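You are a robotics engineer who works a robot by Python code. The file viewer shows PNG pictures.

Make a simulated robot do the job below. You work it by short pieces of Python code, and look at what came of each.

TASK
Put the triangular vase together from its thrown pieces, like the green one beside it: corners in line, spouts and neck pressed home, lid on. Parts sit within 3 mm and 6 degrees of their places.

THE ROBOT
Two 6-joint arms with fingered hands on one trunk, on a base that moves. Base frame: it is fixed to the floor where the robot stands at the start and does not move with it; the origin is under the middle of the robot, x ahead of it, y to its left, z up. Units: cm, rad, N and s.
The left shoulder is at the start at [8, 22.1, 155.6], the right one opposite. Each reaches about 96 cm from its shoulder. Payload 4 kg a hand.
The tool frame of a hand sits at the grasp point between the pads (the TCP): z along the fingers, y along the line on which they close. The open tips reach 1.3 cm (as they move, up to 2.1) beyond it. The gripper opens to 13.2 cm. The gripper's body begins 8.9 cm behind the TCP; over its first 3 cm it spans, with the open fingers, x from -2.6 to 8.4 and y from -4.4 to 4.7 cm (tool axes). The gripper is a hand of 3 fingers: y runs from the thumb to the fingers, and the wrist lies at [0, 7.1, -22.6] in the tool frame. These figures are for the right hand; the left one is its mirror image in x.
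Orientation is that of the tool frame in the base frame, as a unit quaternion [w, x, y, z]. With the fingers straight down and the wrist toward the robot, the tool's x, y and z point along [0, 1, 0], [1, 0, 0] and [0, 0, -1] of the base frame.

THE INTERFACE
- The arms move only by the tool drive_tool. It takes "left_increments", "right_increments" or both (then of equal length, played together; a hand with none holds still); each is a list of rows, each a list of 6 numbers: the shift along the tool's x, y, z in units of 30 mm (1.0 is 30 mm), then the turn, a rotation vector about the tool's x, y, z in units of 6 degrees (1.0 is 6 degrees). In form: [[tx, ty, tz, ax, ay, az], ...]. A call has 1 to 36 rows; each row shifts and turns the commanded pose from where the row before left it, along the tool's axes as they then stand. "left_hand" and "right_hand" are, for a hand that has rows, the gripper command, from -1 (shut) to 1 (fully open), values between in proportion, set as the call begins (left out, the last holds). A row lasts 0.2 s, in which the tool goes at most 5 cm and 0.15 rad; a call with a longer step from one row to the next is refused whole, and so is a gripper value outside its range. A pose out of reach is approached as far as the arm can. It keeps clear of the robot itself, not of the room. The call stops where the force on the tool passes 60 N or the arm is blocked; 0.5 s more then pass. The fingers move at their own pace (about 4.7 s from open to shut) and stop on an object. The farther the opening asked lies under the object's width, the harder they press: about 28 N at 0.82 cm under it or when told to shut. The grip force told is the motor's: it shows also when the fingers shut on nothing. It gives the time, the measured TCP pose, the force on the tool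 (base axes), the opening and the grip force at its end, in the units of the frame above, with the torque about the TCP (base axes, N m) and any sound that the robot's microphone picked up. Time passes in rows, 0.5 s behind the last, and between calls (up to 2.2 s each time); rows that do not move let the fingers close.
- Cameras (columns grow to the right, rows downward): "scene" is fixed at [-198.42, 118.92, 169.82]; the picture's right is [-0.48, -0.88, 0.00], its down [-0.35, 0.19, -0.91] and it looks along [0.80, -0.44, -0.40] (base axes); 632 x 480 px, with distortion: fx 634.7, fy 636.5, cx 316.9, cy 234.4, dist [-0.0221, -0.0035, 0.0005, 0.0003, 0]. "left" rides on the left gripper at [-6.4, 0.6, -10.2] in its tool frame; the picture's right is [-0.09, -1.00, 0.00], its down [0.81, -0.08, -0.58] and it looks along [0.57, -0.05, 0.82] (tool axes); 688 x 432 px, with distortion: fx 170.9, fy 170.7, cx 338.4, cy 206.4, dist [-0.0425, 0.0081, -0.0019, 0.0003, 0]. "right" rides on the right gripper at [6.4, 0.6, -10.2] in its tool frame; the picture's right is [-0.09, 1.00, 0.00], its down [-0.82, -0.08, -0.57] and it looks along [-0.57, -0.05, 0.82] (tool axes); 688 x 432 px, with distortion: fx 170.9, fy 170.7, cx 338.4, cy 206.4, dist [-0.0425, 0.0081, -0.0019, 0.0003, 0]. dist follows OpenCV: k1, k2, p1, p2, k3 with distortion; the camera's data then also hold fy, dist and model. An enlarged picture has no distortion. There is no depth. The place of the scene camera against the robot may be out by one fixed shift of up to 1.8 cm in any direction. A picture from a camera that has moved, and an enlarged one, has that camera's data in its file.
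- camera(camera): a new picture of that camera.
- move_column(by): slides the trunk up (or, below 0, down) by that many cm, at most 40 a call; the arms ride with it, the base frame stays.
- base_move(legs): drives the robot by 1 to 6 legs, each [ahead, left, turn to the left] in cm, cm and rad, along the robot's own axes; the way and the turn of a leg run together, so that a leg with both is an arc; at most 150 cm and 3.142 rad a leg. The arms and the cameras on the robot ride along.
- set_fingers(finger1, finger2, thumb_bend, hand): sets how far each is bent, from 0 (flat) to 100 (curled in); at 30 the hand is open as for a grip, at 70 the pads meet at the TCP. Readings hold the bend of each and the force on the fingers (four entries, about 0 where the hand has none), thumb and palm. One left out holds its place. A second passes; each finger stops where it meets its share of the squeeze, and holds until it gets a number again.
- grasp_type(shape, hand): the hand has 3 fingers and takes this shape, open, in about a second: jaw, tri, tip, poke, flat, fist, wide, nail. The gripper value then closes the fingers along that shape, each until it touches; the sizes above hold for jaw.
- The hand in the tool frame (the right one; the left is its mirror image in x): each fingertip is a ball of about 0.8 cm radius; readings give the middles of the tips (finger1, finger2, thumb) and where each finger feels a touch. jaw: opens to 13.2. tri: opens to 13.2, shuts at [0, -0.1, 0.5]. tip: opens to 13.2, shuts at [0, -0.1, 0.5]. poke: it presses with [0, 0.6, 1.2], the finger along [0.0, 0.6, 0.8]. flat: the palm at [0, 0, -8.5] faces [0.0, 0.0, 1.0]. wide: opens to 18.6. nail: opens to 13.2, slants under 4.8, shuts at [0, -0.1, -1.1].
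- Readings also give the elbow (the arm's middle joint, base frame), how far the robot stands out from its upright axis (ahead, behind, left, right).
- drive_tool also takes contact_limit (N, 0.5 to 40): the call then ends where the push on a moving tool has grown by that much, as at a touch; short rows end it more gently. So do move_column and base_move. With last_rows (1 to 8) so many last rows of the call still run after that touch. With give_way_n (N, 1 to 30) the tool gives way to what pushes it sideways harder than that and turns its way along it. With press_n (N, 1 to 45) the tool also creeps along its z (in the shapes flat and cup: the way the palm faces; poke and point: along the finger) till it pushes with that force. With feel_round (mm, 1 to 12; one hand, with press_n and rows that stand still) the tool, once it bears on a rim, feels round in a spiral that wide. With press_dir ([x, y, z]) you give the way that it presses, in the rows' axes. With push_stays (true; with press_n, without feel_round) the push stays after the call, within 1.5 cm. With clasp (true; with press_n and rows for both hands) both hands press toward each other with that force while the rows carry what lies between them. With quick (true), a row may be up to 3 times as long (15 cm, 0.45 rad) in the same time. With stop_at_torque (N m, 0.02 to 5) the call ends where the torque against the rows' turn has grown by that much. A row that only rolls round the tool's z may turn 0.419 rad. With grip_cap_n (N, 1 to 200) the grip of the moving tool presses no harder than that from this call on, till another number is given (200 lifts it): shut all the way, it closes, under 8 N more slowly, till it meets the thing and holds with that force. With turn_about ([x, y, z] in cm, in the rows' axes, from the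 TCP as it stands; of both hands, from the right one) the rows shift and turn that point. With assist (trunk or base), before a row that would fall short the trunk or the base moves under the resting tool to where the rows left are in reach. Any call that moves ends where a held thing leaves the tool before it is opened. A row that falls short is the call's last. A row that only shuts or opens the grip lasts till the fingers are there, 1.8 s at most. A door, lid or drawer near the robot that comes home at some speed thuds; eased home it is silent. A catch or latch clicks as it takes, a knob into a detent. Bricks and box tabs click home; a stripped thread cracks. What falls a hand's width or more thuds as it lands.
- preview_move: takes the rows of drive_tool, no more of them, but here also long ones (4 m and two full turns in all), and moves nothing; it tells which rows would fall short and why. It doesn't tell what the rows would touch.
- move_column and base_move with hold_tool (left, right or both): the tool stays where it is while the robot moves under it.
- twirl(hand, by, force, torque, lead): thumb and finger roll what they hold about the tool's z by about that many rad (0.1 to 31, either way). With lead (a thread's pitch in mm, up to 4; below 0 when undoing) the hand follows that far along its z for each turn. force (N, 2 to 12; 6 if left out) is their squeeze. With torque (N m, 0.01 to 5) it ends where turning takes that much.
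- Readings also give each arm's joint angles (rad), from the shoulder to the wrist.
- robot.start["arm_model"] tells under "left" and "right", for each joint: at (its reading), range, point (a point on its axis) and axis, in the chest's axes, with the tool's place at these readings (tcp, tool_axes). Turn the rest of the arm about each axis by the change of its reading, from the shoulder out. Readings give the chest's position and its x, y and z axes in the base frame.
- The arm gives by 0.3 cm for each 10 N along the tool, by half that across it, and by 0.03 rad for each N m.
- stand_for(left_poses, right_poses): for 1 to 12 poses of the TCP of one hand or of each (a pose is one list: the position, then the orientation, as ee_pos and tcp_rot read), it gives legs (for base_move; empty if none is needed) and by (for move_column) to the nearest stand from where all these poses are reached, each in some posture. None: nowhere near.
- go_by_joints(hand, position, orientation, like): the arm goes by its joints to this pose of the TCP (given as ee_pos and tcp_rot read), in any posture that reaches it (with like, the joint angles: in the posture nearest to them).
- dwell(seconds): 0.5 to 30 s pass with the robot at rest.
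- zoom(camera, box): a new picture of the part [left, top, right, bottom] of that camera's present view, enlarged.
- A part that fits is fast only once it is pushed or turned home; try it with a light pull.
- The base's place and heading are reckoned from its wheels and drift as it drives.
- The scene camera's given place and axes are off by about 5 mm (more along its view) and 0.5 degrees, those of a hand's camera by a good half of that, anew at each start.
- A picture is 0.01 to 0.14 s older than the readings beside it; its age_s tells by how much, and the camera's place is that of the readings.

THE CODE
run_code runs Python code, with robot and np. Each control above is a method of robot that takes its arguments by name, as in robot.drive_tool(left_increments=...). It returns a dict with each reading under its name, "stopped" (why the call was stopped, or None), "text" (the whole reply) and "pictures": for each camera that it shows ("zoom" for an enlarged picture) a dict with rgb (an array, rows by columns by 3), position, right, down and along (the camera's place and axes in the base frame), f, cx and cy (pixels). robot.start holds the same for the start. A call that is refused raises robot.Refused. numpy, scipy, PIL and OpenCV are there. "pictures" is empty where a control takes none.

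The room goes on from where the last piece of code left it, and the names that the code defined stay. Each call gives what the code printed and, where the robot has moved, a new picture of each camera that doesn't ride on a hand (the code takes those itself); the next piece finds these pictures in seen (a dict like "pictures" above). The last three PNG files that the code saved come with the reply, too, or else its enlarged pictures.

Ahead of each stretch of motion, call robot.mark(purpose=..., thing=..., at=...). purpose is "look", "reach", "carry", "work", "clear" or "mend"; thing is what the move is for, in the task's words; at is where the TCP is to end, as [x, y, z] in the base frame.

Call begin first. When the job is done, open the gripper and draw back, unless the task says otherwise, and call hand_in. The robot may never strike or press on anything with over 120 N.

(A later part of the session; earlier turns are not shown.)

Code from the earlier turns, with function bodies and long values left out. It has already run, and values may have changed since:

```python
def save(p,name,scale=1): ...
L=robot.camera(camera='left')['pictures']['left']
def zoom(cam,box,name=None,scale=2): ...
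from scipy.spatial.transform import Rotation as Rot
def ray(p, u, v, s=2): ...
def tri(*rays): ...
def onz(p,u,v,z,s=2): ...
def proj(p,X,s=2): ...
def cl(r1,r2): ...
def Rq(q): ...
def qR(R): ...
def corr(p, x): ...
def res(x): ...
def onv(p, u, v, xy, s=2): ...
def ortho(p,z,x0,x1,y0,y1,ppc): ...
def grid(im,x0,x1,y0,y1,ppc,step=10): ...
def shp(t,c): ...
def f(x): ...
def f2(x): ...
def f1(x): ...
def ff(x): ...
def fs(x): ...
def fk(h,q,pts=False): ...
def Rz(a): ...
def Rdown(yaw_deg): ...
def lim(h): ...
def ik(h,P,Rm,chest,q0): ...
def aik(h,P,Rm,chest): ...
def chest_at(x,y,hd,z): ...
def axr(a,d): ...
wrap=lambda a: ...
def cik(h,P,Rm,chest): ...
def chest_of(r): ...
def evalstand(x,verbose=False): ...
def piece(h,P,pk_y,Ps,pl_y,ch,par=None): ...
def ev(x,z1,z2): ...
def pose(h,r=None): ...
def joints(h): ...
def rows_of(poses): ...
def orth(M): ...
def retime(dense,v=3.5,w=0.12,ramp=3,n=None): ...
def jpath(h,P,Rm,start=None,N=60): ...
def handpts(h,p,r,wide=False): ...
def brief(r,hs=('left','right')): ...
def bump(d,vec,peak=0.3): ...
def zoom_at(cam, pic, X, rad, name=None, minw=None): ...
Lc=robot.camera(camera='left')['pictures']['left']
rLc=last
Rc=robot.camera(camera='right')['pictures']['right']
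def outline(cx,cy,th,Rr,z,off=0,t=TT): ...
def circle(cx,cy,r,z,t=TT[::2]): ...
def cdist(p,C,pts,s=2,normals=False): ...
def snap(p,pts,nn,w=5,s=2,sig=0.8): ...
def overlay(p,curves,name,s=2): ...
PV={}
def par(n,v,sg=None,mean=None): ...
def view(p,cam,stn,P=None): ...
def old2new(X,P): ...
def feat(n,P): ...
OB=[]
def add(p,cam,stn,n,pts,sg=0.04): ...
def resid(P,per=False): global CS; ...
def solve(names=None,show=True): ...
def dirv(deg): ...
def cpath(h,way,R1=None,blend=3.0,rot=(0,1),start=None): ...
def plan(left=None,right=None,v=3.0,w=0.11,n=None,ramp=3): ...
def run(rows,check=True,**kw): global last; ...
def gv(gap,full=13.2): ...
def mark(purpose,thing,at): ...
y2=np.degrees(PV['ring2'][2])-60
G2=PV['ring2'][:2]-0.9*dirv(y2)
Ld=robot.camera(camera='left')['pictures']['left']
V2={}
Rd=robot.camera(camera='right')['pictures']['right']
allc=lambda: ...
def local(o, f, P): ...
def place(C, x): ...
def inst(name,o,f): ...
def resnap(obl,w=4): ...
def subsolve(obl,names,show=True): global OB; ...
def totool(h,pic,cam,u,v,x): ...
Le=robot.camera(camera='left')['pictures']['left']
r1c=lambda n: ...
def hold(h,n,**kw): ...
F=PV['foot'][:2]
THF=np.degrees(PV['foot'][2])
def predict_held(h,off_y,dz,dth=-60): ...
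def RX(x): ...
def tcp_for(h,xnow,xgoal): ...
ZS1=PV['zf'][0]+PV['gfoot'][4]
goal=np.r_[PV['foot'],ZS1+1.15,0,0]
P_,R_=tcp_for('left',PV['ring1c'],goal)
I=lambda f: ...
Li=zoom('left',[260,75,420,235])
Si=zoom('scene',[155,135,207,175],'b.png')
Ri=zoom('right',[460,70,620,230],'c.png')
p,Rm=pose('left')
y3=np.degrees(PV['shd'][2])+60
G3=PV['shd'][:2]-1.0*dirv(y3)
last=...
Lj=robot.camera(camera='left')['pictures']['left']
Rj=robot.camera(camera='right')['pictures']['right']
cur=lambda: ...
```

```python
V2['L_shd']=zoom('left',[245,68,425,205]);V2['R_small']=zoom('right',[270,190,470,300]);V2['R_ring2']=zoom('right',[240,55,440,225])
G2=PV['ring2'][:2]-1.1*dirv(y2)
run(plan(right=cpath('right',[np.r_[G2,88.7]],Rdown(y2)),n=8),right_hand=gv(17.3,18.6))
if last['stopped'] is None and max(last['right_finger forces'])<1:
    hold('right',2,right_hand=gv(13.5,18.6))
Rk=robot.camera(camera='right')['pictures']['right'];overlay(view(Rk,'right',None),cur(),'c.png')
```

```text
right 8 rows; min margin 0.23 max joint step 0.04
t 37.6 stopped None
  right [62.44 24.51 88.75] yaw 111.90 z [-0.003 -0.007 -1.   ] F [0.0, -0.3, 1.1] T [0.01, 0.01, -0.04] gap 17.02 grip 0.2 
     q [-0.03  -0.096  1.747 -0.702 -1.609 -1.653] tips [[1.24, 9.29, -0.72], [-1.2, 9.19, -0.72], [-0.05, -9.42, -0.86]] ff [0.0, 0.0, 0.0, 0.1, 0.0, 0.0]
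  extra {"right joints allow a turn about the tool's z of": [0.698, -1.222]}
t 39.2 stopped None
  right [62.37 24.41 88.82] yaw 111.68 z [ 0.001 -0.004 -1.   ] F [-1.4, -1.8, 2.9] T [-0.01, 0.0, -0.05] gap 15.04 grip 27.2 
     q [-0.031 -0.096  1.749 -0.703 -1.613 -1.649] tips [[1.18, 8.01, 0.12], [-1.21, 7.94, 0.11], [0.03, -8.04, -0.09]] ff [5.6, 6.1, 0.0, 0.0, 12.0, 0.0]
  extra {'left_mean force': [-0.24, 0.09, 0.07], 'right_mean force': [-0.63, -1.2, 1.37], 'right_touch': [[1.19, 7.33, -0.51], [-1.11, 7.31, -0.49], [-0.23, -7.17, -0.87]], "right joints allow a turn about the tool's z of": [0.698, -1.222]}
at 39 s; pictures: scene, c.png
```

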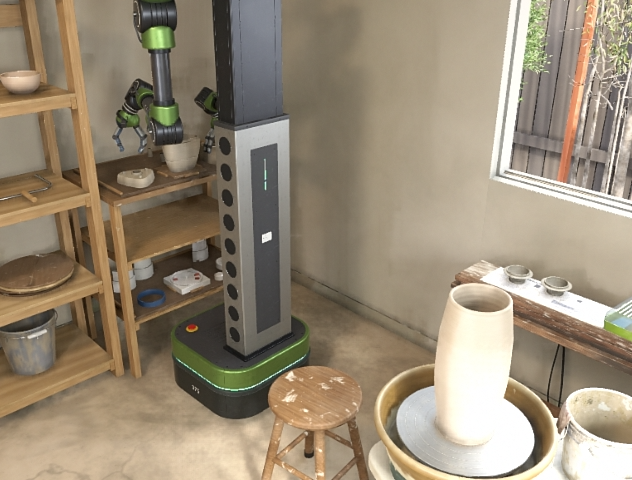

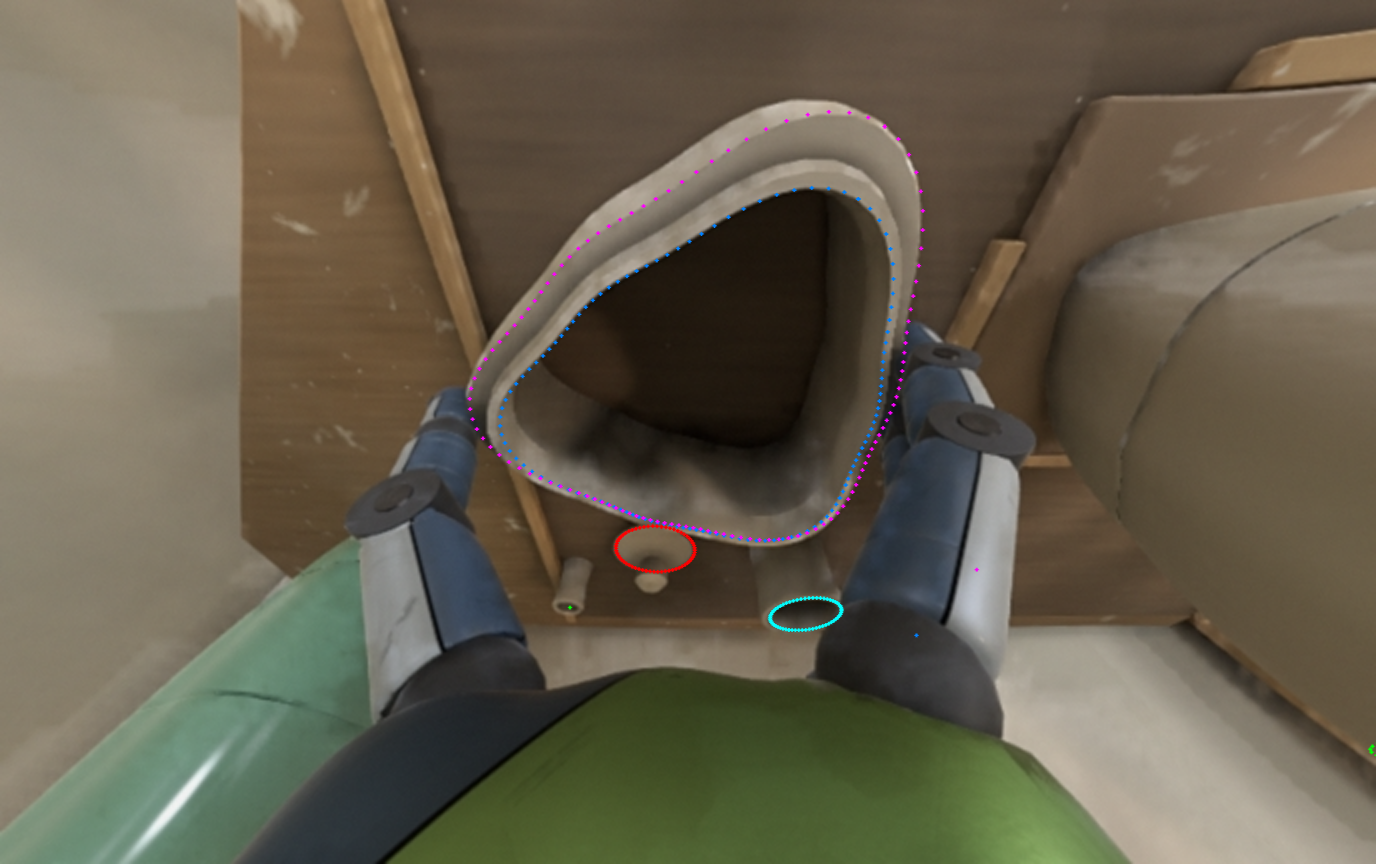

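```python
mark('carry','upper ring of the vase',np.r_[F-1.1*dirv(THF+60),102.2])
p,Rm=pose('right');rows=plan(right=cpath('right',[p+[0,0,2.0]]),n=6);run(rows)
par('ring2c',predict_held('right',1.2,5.4,60))
r2c=lambda n:[inst(n,'ring2',f)(PV) for f in ('in','seat','bot')]
Rk=robot.camera(camera='right')['pictures']['right'];overlay(view(Rk,'right',None),r2c('ring2c'),'c.png')
```

```text
right 6 rows; min margin 0.35 max joint step 0.01
t 41.1 stopped None
  right [62.38 24.51 91.06] yaw 111.90 z [ 0.001 -0.006 -1.   ] F [-1.0, -0.5, 3.8] T [-0.05, -0.02, -0.02] gap 13.08 grip 2.3 
     q [-0.031 -0.098  1.812 -0.707 -1.656 -1.691] tips [[1.23, 7.02, 0.57], [-1.19, 7.26, 0.6], [-0.01, -7.25, 0.52]] ff [0.4, 1.1, 0.1, 0.0, 1.9, 0.0]
  extra {'right_touch': [[0.97, 6.52, 1.24], [-1.14, 6.9, 1.22], [-0.13, -7.09, 1.25]], "right joints allow a turn about the tool's z of": [0.524, -1.222]}
at 41 s; pictures: scene, c.png
```

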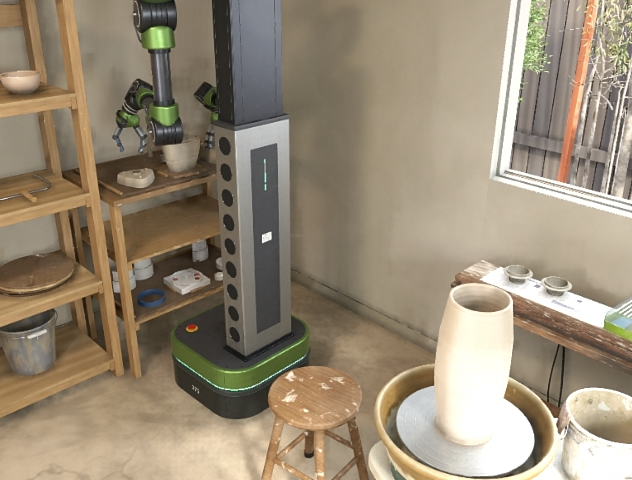

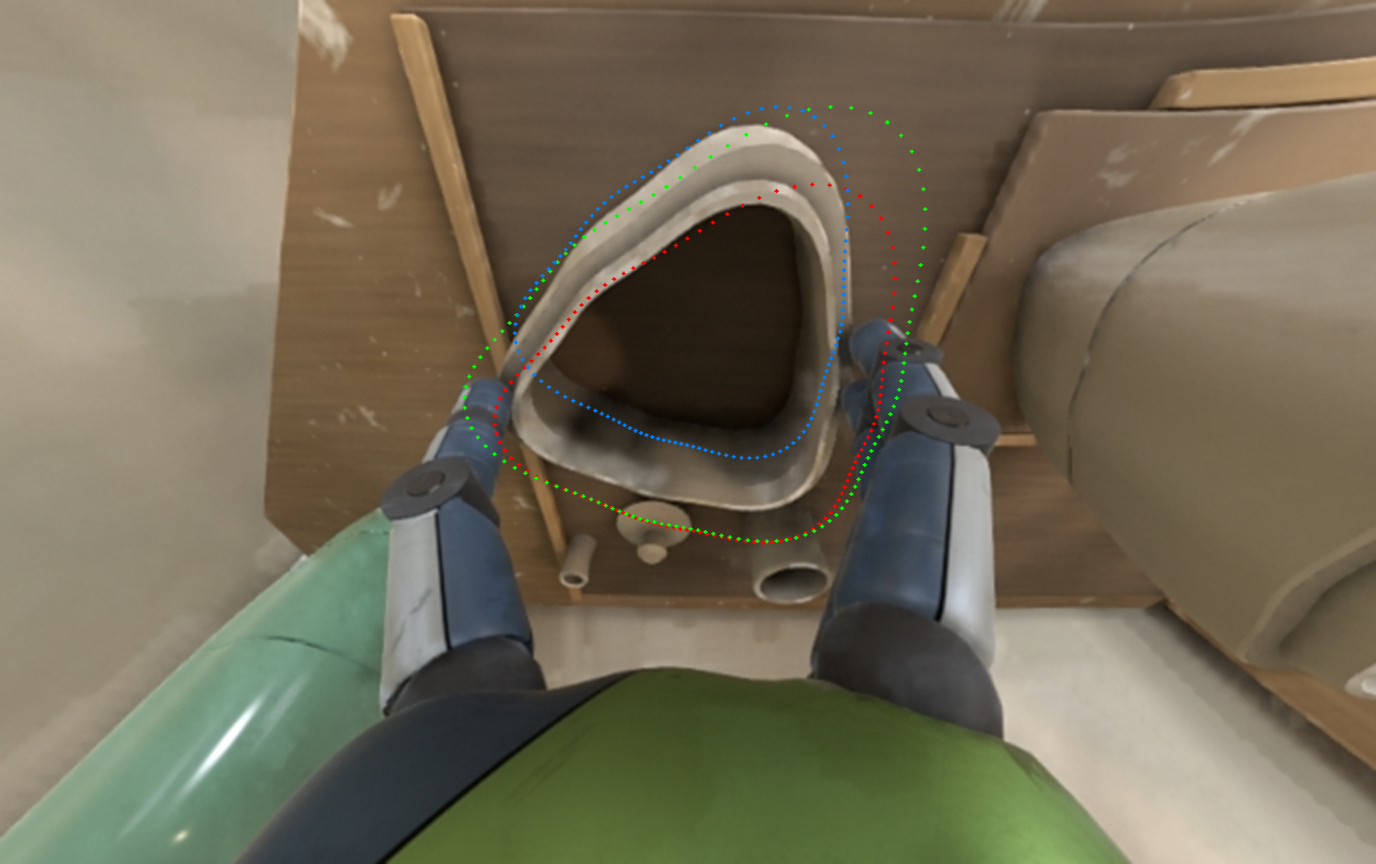

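```python
def totool2(h,pic,u,v,x):
    # via the fixed camera mount
    ref=Lc if h=='left' else Rc;P,Rm=pose(h,rLc);q=dict(pic)
    for k in ('position','right','down','along'): q[k]=ref[k]
    o,d=ray(view(q,h,None),u,v);o=Rm.T@(o-P);d=Rm.T@d;return o+d*(x-o[0])/d[0]
for h,pic,g,pts in [('left',L,13.2,[(387,416),(424,348),(913,487)]),('left',Ld,8.05,[(387,416),(470,349),(923,490)]),('right',Rd,6.8,[(936,414),(849,349),(421,487)]),('left',Le,5.5,[(411,411),(511,349),(902,482)])]:
    s_=1 if h=='right' else -1
    print(g,[totool2(h,pic,*pt,s_*x)[1:] for pt,x in zip(pts,(2.15,2.15,1.2))])
Rk=zoom('right',[230,50,450,265]);overlay(view(Rk,'right',None),[feat('ring2.in',PV),feat('ring2.seat',PV)],'c.png')
```

```text
13.2 [array([ 6.042, -4.888]), array([ 7.137, -1.774]), array([-5.633, -4.997])]
8.05 [array([ 6.042, -4.888]), array([ 5.924, -1.622]), array([-5.839, -5.078])]
6.8 [array([ 5.738, -4.862]), array([ 5.266, -1.638]), array([-5.673, -5.076])]
5.5 [array([ 5.687, -4.66 ]), array([ 4.842, -1.426]), array([-5.437, -4.849])]
at 41 s; pictures: c.png
```

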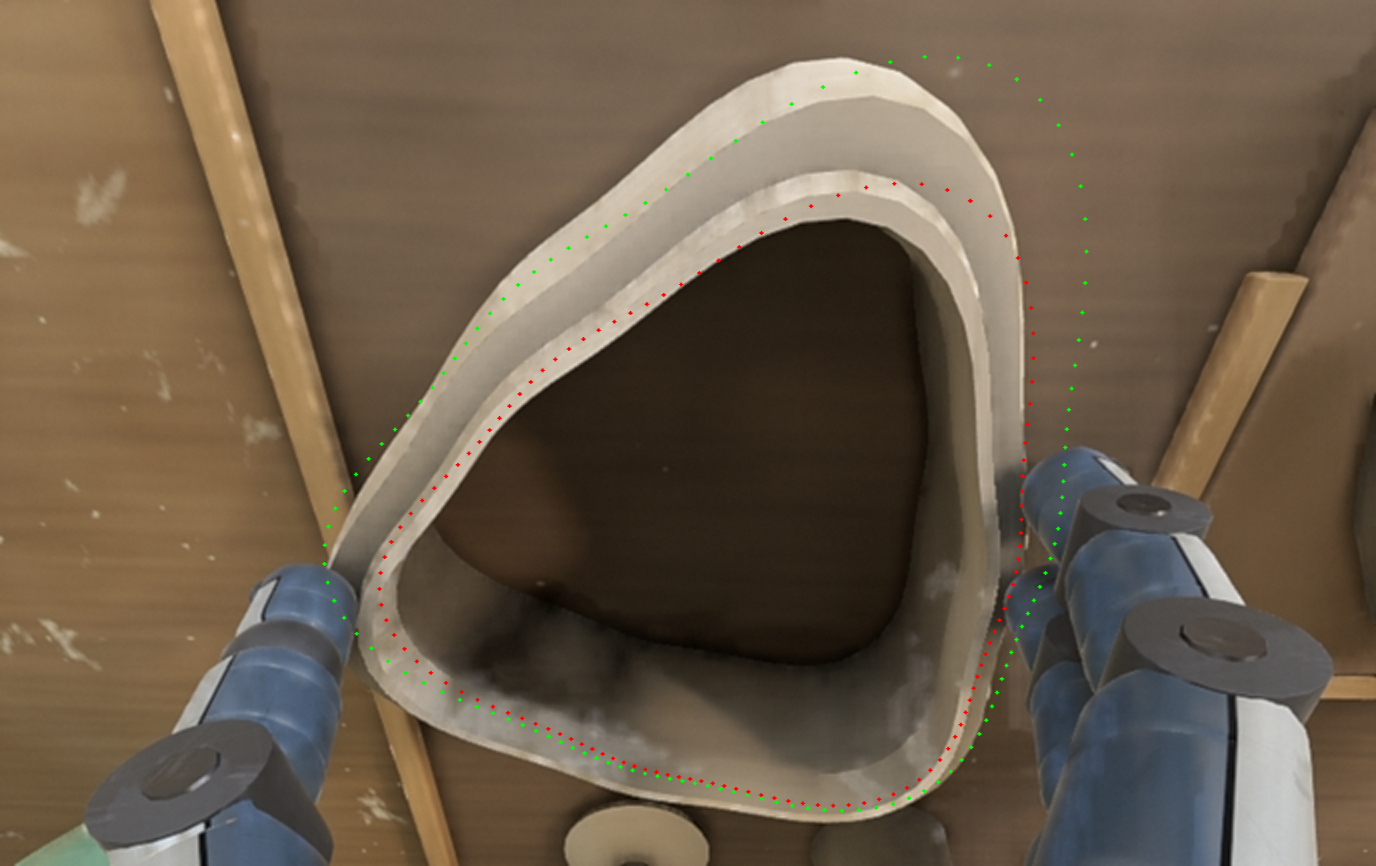

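```python
par('ring2b',PV['ring2']+[0.3,0,0.1]);k0=len(OB);I=lambda f:inst('ring2b','ring2',f)
add(Rk,'right','n5',I('in'),[(845,219),(780,229),(700,276),(620,332),(540,385),(490,440),(450,502),(403,570),(895,236),(945,280),(972,340),(978,420),(982,500),(980,580),(965,680),(940,760),(880,803),(800,810),(640,785),(500,738),(400,680)])
add(Rk,'right','n5',I('seat'),[(870,97),(810,103),(750,133),(950,125),(1000,190),(1022,290),(1024,400)],.06)
add(Rk,'right','n5',I('bot'),[(840,58),(770,73),(700,115),(600,195),(510,272),(450,360)],.06)
subsolve(OB[k0:],['ring2b'],False);resnap(OB[k0:]);subsolve(OB[k0:],['ring2b'])
y2=np.degrees(PV['ring2b'][2])-60;G2=PV['ring2b'][:2]-0.87*dirv(y2);print(y2,G2)
mark('mend','upper ring of the vase',np.r_[G2,85.7])
p,Rm=pose('right')
run(plan(right=cpath('right',[p+[0,0,2.2],np.r_[G2,93.4]],Rdown(y2),rot=(.5,1),blend=.6),n=5))
hold('right',1,right_hand=-1.0)
Rk=robot.camera(camera='right')['pictures']['right'];overlay(view(Rk,'right',None),r2c('ring2b'),'c.png')
```

```text
ring2b [62.6784, 25.3866, 3.0935] +- [0.012 0.014 0.005]
rms [0.056, 0.051, 0.132]
117.24247709438211 [63.077 24.613]
right 5 rows; min margin 0.32 max joint step 0.05
t 42.1 stopped stopped in row 4 (right hand): the held thing left the tool; the commanded pose is now the measured one
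  right [62.68 24.43 92.78] yaw 114.35 z [-0.003 -0.005 -1.   ] F [0.4, 0.2, 0.2] T [0.01, 0.0, 0.01] gap 13.55 grip 0.1 
     q [-0.03  -0.098  1.862 -0.703 -1.67  -1.761] tips [[1.14, 7.53, 0.47], [-1.19, 7.63, 0.57], [-0.01, -7.68, 0.25]] ff [0.1, 0.0, 0.0, 0.0, 0.0, 0.0]
  extra {"right joints allow a turn about the tool's z of": [0.524, -1.047], 'stopped in row 4 (right hand)': 'the held thing left the tool; the commanded pose is now the measured one'}
t 47.6 stopped None
  right [62.71 24.45 92.8 ] yaw 114.35 z [-0.001 -0.004 -1.   ] F [1.0, -0.6, -0.5] T [-0.01, -0.02, -0.01] gap 0.02 grip 14.4 
     q [-0.03  -0.096  1.862 -0.703 -1.67  -1.761] tips [[1.21, 0.15, 0.53], [-1.21, 0.29, 0.41], [0.0, -0.09, 0.25]] ff [0.0, 0.0, 0.1, 0.0, 0.0, 0.1]
  extra {'left_mean force': [0.07, -0.03, 0.03], 'right_mean force': [-0.02, -0.13, -0.03], "right joints allow a turn about the tool's z of": [0.524, -1.047]}
at 48 s; pictures: scene, c.png
```

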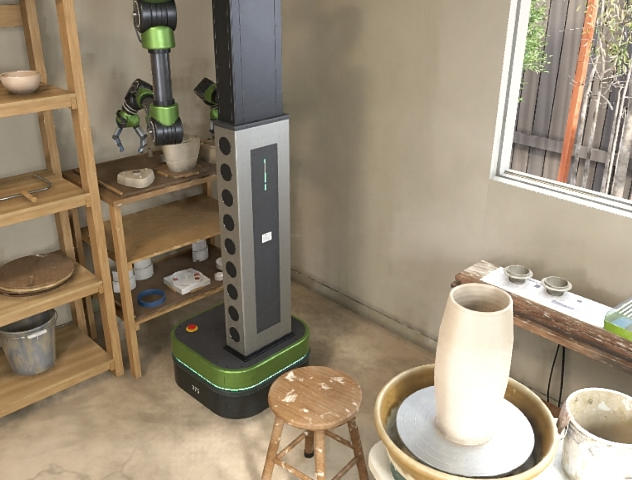

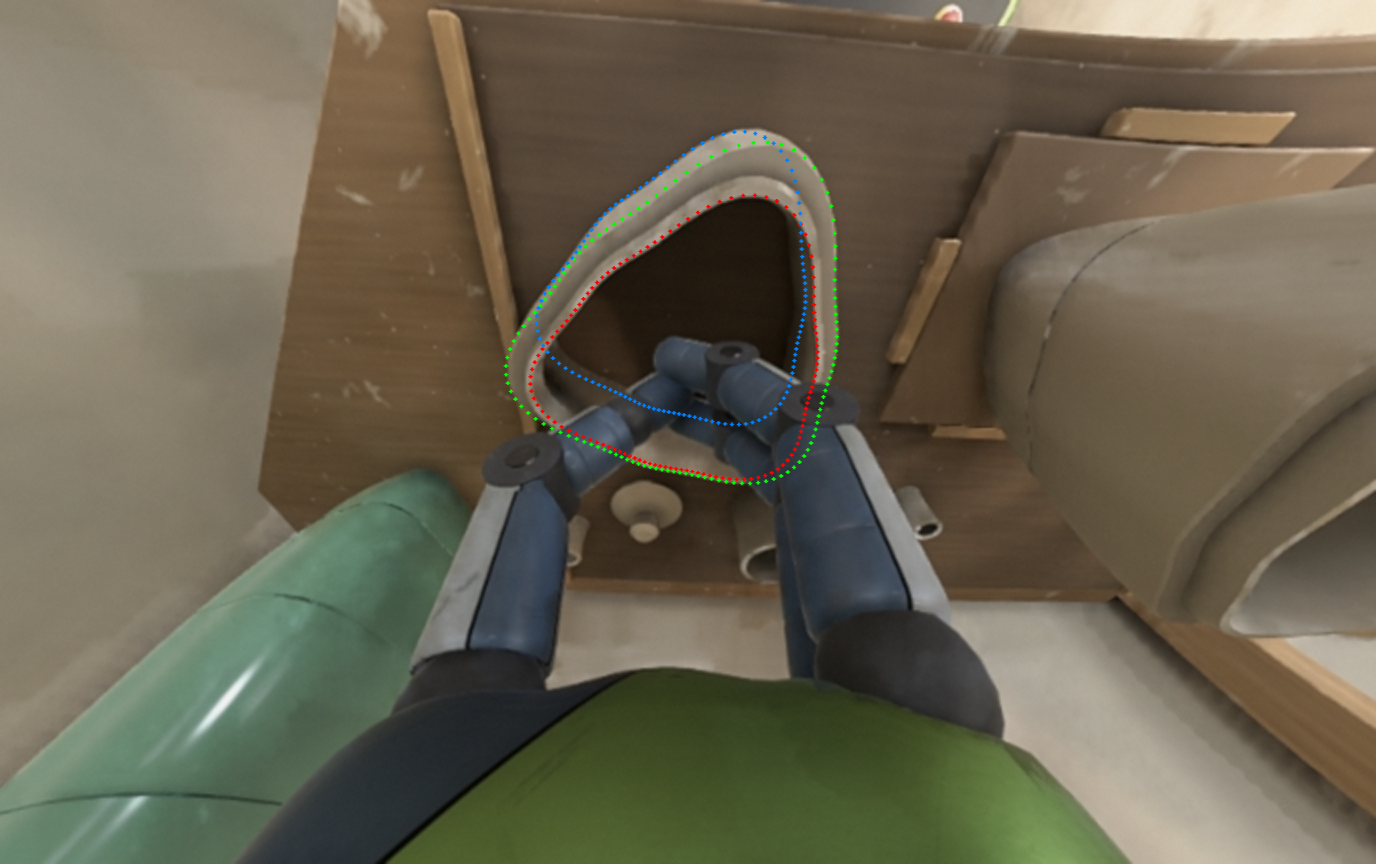

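```python
print([totool2('right',Rk,*pt,x)[1:] for pt,x in zip([(817,404),(731,352),(522,457)],(2.15,2.15,1.2))])
run(plan(right=cpath('right',[np.r_[G2,91],np.r_[G2,85.7]],Rdown(y2),rot=(0,.4),blend=1),n=10),contact_limit=8)
Rk=robot.camera(camera='right')['pictures']['right'];overlay(view(Rk,'right',None),r2c('ring2b')[:2],'c.png')
```

```text
[array([ 3.526, -4.196]), array([ 2.005, -1.245]), array([-3.516, -4.218])]
right 10 rows; min margin 0.34 max joint step 0.04
t 51.4 stopped None
  right [62.91 24.71 85.61] yaw 116.96 z [-0.004 -0.001 -1.   ] F [0.3, -0.8, -0.3] T [0.02, -0.01, 0.01] gap 0.02 grip 3.2 
     q [-0.026 -0.093  1.653 -0.693 -1.48  -1.665] tips [[1.25, 0.33, 0.46], [-1.18, 0.53, 0.34], [-0.04, -0.34, 0.17]] ff [0.0, 0.0, 0.0, 0.1, 0.1, 0.0]
  extra {"right joints allow a turn about the tool's z of": [0.873, -1.047]}
at 51 s; pictures: scene, c.png
```

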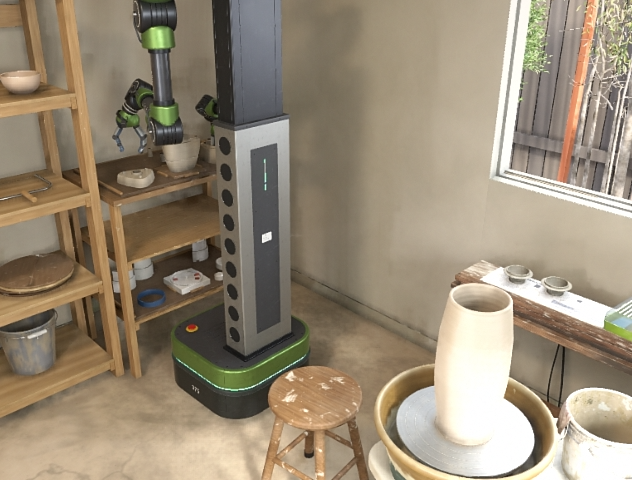

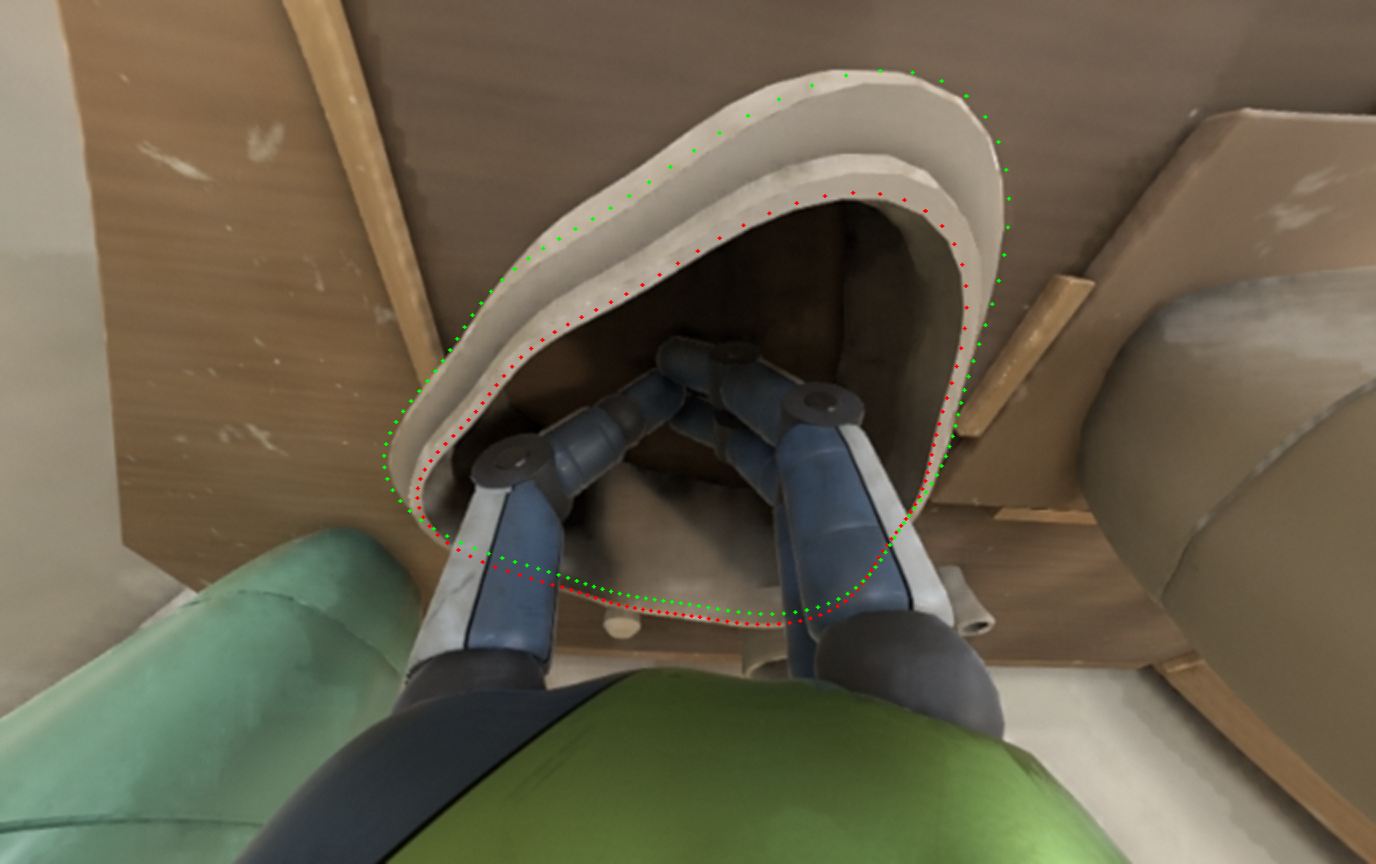

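```python
g=2.7
while True:
    hold('right',1,right_hand=gv(g,18.6));ff=last['right_finger forces']
    if min(ff[0]+ff[1],ff[4])>4 or g>3.7: break
    g+=0.35
print(g)
Rk=robot.camera(camera='right')['pictures']['right'];overlay(view(Rk,'right',None),r2c('ring2b')[:2],'c.png')
```

```text
t 53.0 stopped None
  right [62.94 24.68 85.56] yaw 117.29 z [-0.003 -0.003 -1.   ] F [2.1, -0.4, -0.5] T [-0.17, -0.05, 0.06] gap 2.49 grip 0.0 
     q [-0.028 -0.093  1.651 -0.696 -1.478 -1.665] tips [[1.2, 1.96, 0.48], [-1.2, 2.06, 0.46], [0.03, -2.19, 0.4]] ff [7.5, 6.4, 0.0, 0.0, 12.4, 0.1]
  extra {'left_mean force': [-0.19, -0.13, 0.16], 'right_mean force': [0.51, 0.11, -0.27], 'right_touch': [[1.28, 5.56, -4.22], [-1.27, 5.64, -4.19], [0.43, -5.93, -4.23]], "right joints allow a turn about the tool's z of": [0.873, -1.047]}
2.7
at 53 s; pictures: scene, c.png
```

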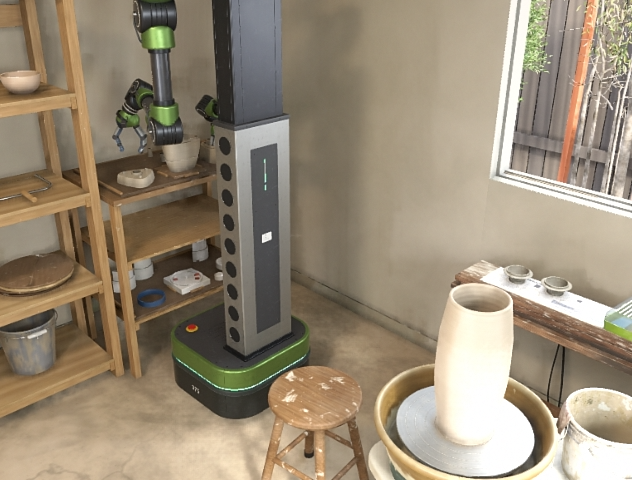

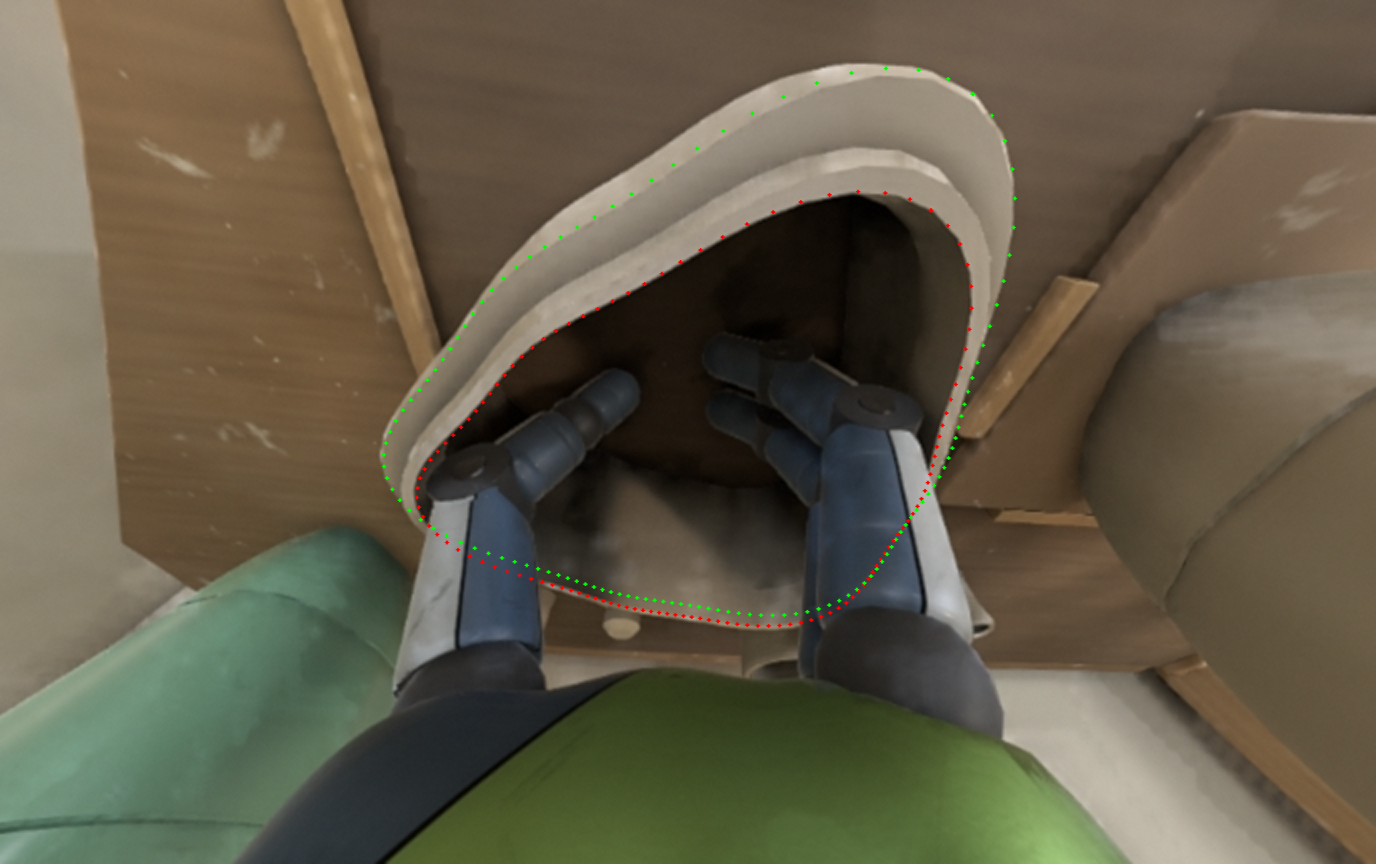

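```python
mark('carry','upper ring of the vase',np.r_[F-0.8*dirv(THF+60),99.0])
p,Rm=pose('right');rows=plan(right=cpath('right',[p+[0,0,1.5]]),n=6);run(rows)
par('ring2c',predict_held('right',0.8,2.15,60))
Rk=robot.camera(camera='right')['pictures']['right'];overlay(view(Rk,'right',None),r2c('ring2c')[:2],'c.png')
```

```text
right 6 rows; min margin 0.49 max joint step 0.01
t 54.8 stopped None
  right [62.94 24.73 87.04] yaw 117.07 z [-0.002  0.001 -1.   ] F [-0.6, -0.5, -4.2] T [-0.03, -0.02, -0.03] gap 2.47 grip 0.1 
     q [-0.028 -0.096  1.695 -0.691 -1.511 -1.689] tips [[1.25, 2.08, 0.45], [-1.2, 2.1, 0.5], [0.03, -2.19, 0.4]] ff [12.5, 9.5, 0.1, 0.0, 22.4, 0.0]
  extra {'right_touch': [[1.31, 5.7, -4.22], [-1.27, 5.67, -4.09], [0.3, -5.79, -4.37]], "right joints allow a turn about the tool's z of": [0.873, -1.047]}
at 55 s; pictures: scene, c.png
```

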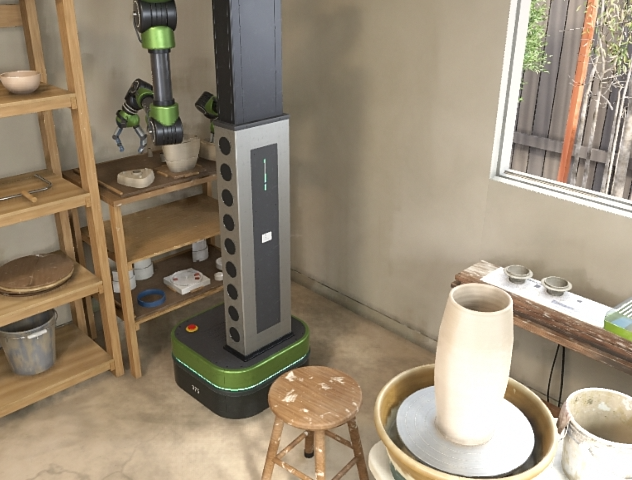

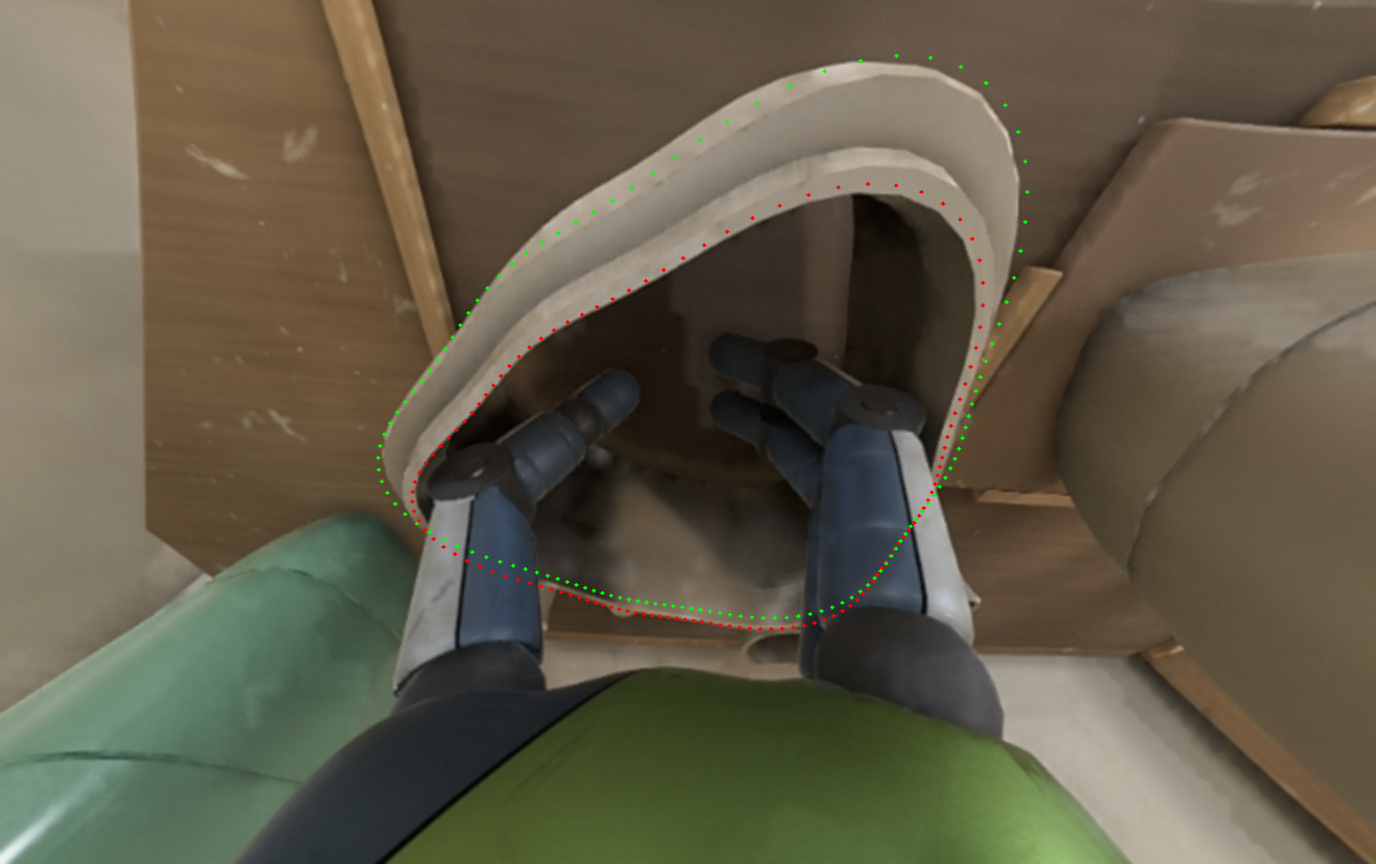

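```python
p,Rm=pose('right');T2=F-0.8*dirv(THF+60)
rows=plan(right=cpath('right',[[p[0],p[1],103],np.r_[T2,103],np.r_[T2,101.3]],Rdown(THF+60),blend=[5,3],rot=(.12,.92)),v=2.2,w=.085);run(rows)
par('ring2c',predict_held('right',0.8,2.22));I=lambda f:inst('ring2c','ring2',f);J=lambda f:inst('ring1e','ring1',f)
Rh=zoom('right',[185,20,520,320]);Sh=zoom('scene',[150,112,215,168]);Lh=zoom('left',[90,215,290,345])
overlay(view(Rh,'right',None),[I('in')(PV),I('seat')(PV),J('in')(PV)],'a.png');overlay(view(Sh,'scene',None),[I(f)(PV) for f in ('out','seat','bot')]+[J('seat')(PV)],'b.png')
overlay(view(Lh,'left',None),[I(f)(PV) for f in ('out','seat','bot')]+[J('seat')(PV)],'c.png')
```

```text
right 23 rows; min margin 0.32 max joint step 0.10
t 59.9 stopped None
  right [ 55.86  46.13 101.24] yaw 195.69 z [ 0.004 -0.005 -1.   ] F [0.6, 0.6, -5.0] T [0.02, -0.04, -0.02] gap 2.56 grip 0.0 
     q [-0.543 -0.089  2.107 -0.374 -1.417 -2.618] tips [[1.22, 1.97, 0.53], [-1.2, 2.1, 0.5], [0.03, -2.19, 0.4]] ff [27.3, 23.4, 0.0, 0.1, 50.9, 0.1]
  extra {'right_touch': [[1.28, 5.57, -4.25], [-1.27, 5.64, -4.16], [0.21, -5.89, -4.31]], "right joints allow a turn about the tool's z of": [1.047, -0.349]}
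at 60 s; pictures: scene, a.png, b.png, c.png
```

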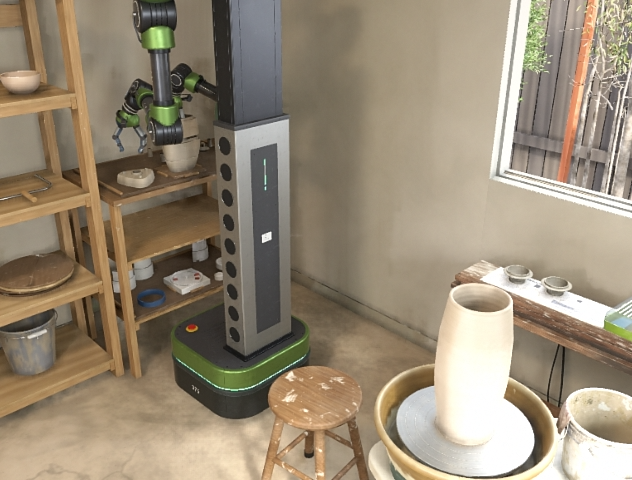

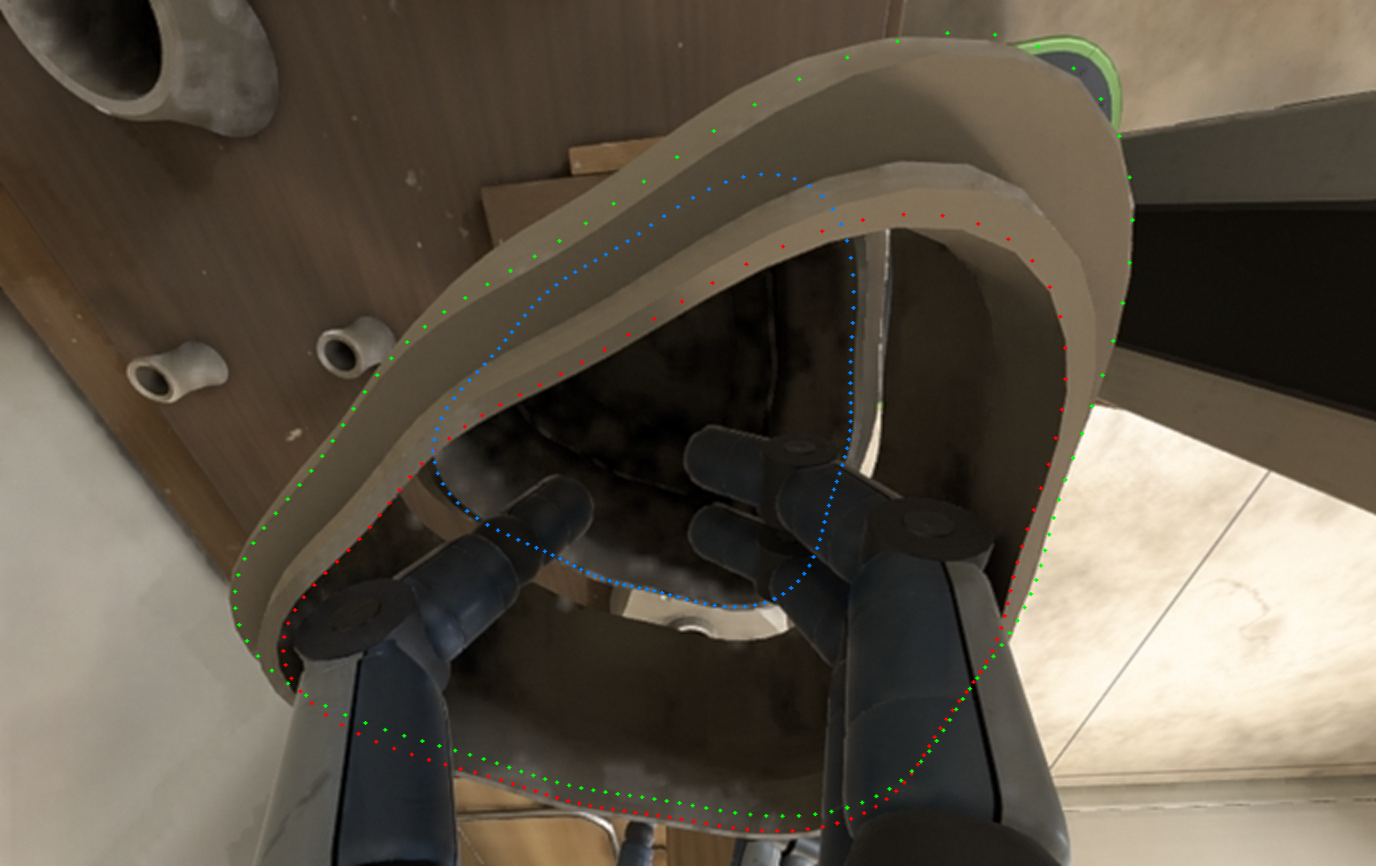

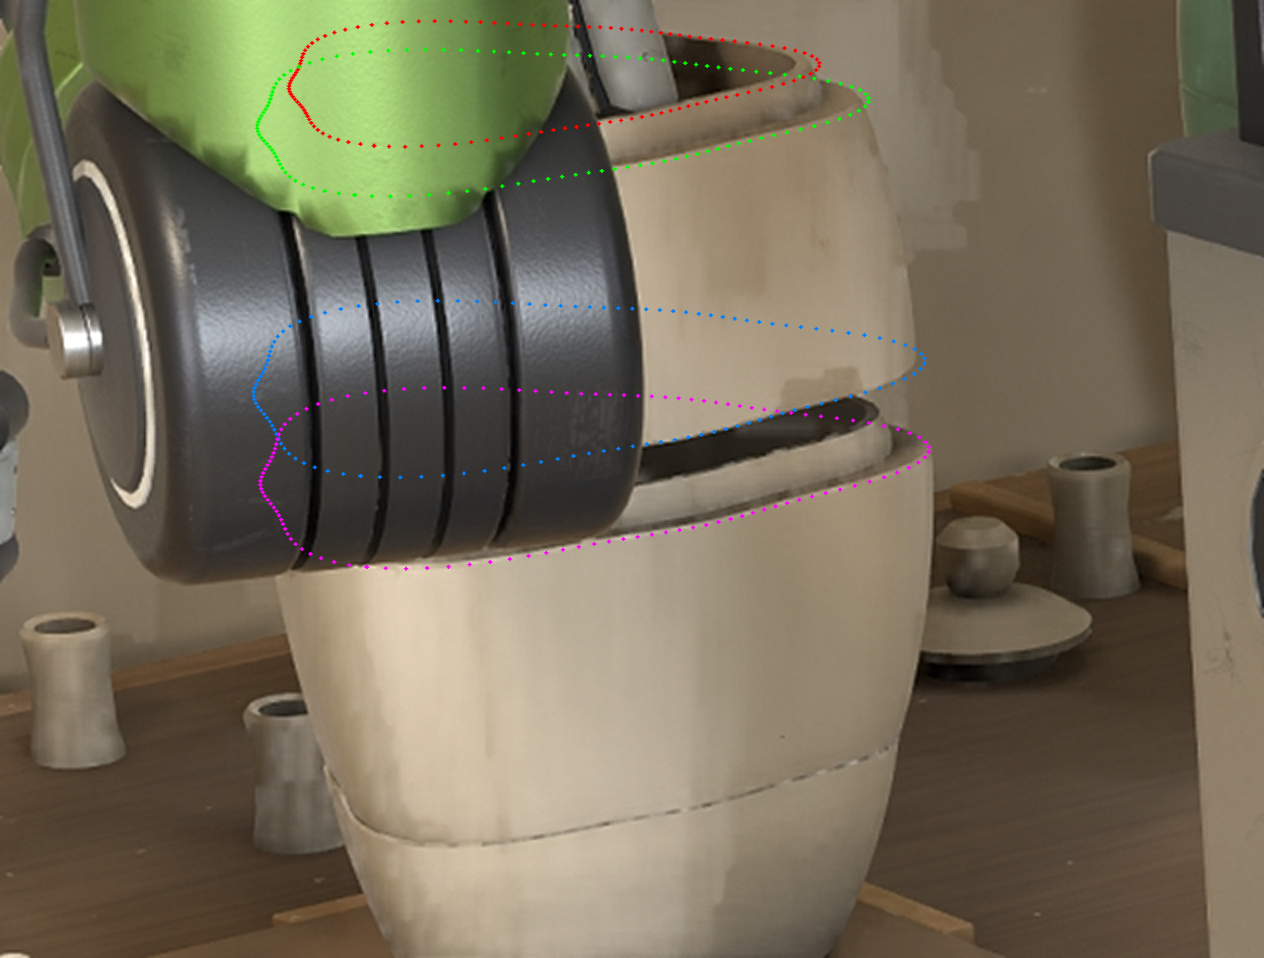

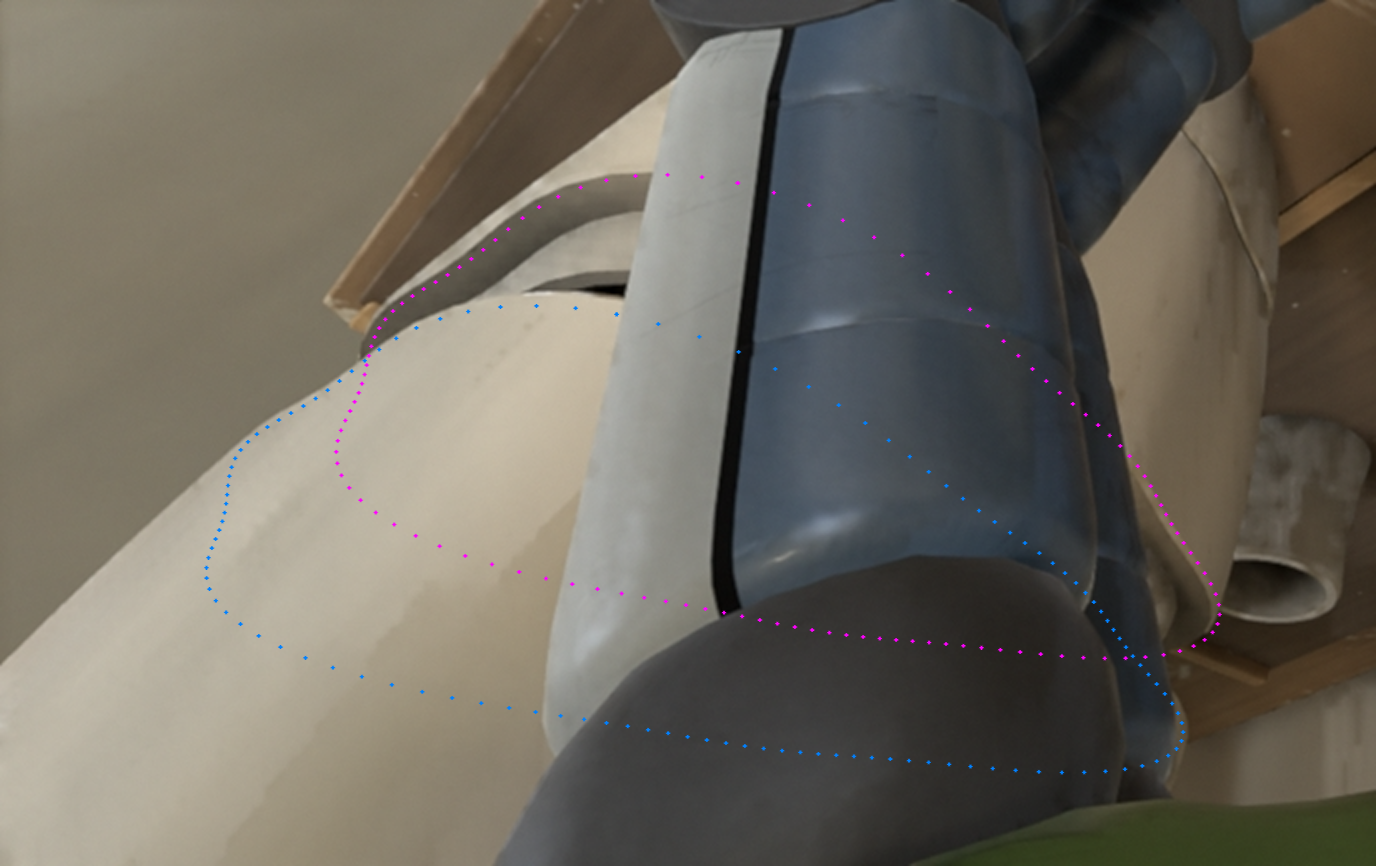

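```python
k0=len(OB);par('ibring2',7.0,[.05])
add(Rh,'right','n6',I('in'),[(320,583),(380,520),(430,460),(500,411),(600,365),(700,305),(780,262),(850,236),(910,228),(980,237),(1040,280),(1064,350),(1058,440),(1030,540)])
add(Rh,'right','n6',I('seat'),[(270,680),(240,635),(230,590),(250,540),(300,472),(990,42),(1060,68),(1110,125),(1133,220),(1120,330),(1085,430),(1050,530),(1022,610)])
add(Rh,'right','n6',I('out'),[(480,780),(570,803),(680,824),(770,834)],.06)
add(Rh,'right','n6',I('ibot'),[(889,260),(885,350),(881,430),(875,470),(760,638),(700,631),(620,615),(560,595),(420,520)],.05)
add(Rh,'right','n6',J('in'),[(855,290),(853,370),(850,440),(730,604),(640,589),(480,521),(438,485)],.05)
add(Sh,'scene',None,I('bot'),[(660,443),(720,430),(800,409),(880,388),(912,372),(920,355)]);add(Sh,'scene',None,I('seat'),[(630,162),(720,146),(810,122),(866,100)],.06);add(Sh,'scene',None,I('out'),[(700,36),(780,46),(816,62)],.06)
add(Sh,'scene',None,J('seat'),[(450,563),(560,547),(660,531),(760,508),(860,483),(920,463),(932,450)])
add(Lh,'left','n7',J('seat'),[(640,174),(590,179),(540,200),(490,237),(440,273),(390,305),(362,345),(1218,620),(1205,560),(1160,495)]);add(Lh,'left','n7',I('bot'),[(610,296),(550,292),(490,297),(420,320),(370,352),(320,388),(270,416)])
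par('ring1e',PV['ring1e'],[.1,.1,.01,.05,.003,.003])
N=['ring2c','ring1e','n6','n7','ibring2']
subsolve(OB[k0:],N,False);resnap(OB[k0:]);subsolve(OB[k0:],N)
print(PV['ring1e']-PV['ring2c'],predict_held('right',.8,2.22))
overlay(view(Rh,'right','n6'),[I('in')(PV),I('seat')(PV),J('in')(PV),I('ibot')(PV)],'a.png')
```

```text
ring2c [55.1121, 45.9572, 2.3569, 99.0141, -0.0083, -0.0034] +- [0.047 0.031 0.004 0.024 0.003 0.003]
ring1e [54.9786, 45.8995, 2.363, 89.7763, -0.0007, 0.0053] +- [0.053 0.046 0.006 0.026 0.002 0.003]
n6 [-0.0012, 0.0012, 0.0001, 0.027, 0.0015, 0.0612] +- [0.002 0.002 0.002 0.044 0.038 0.029]
n7 [-0.0035, 0.0001, 0.0003, -0.0512, 0.0936, 0.0169] +- [0.002 0.002 0.002 0.051 0.053 0.049]
ibring2 [6.9408] +- [0.026]
rms [0.03, 0.052, 0.092, 0.049, 0.094, 0.017, 0.074, 0.04, 0.035, 0.038, 0.01]
[-0.133 -0.058  0.006 -9.238  0.008  0.009] [55.098 45.902  2.368 99.018  0.     0.   ]
at 60 s; pictures: a.png
```

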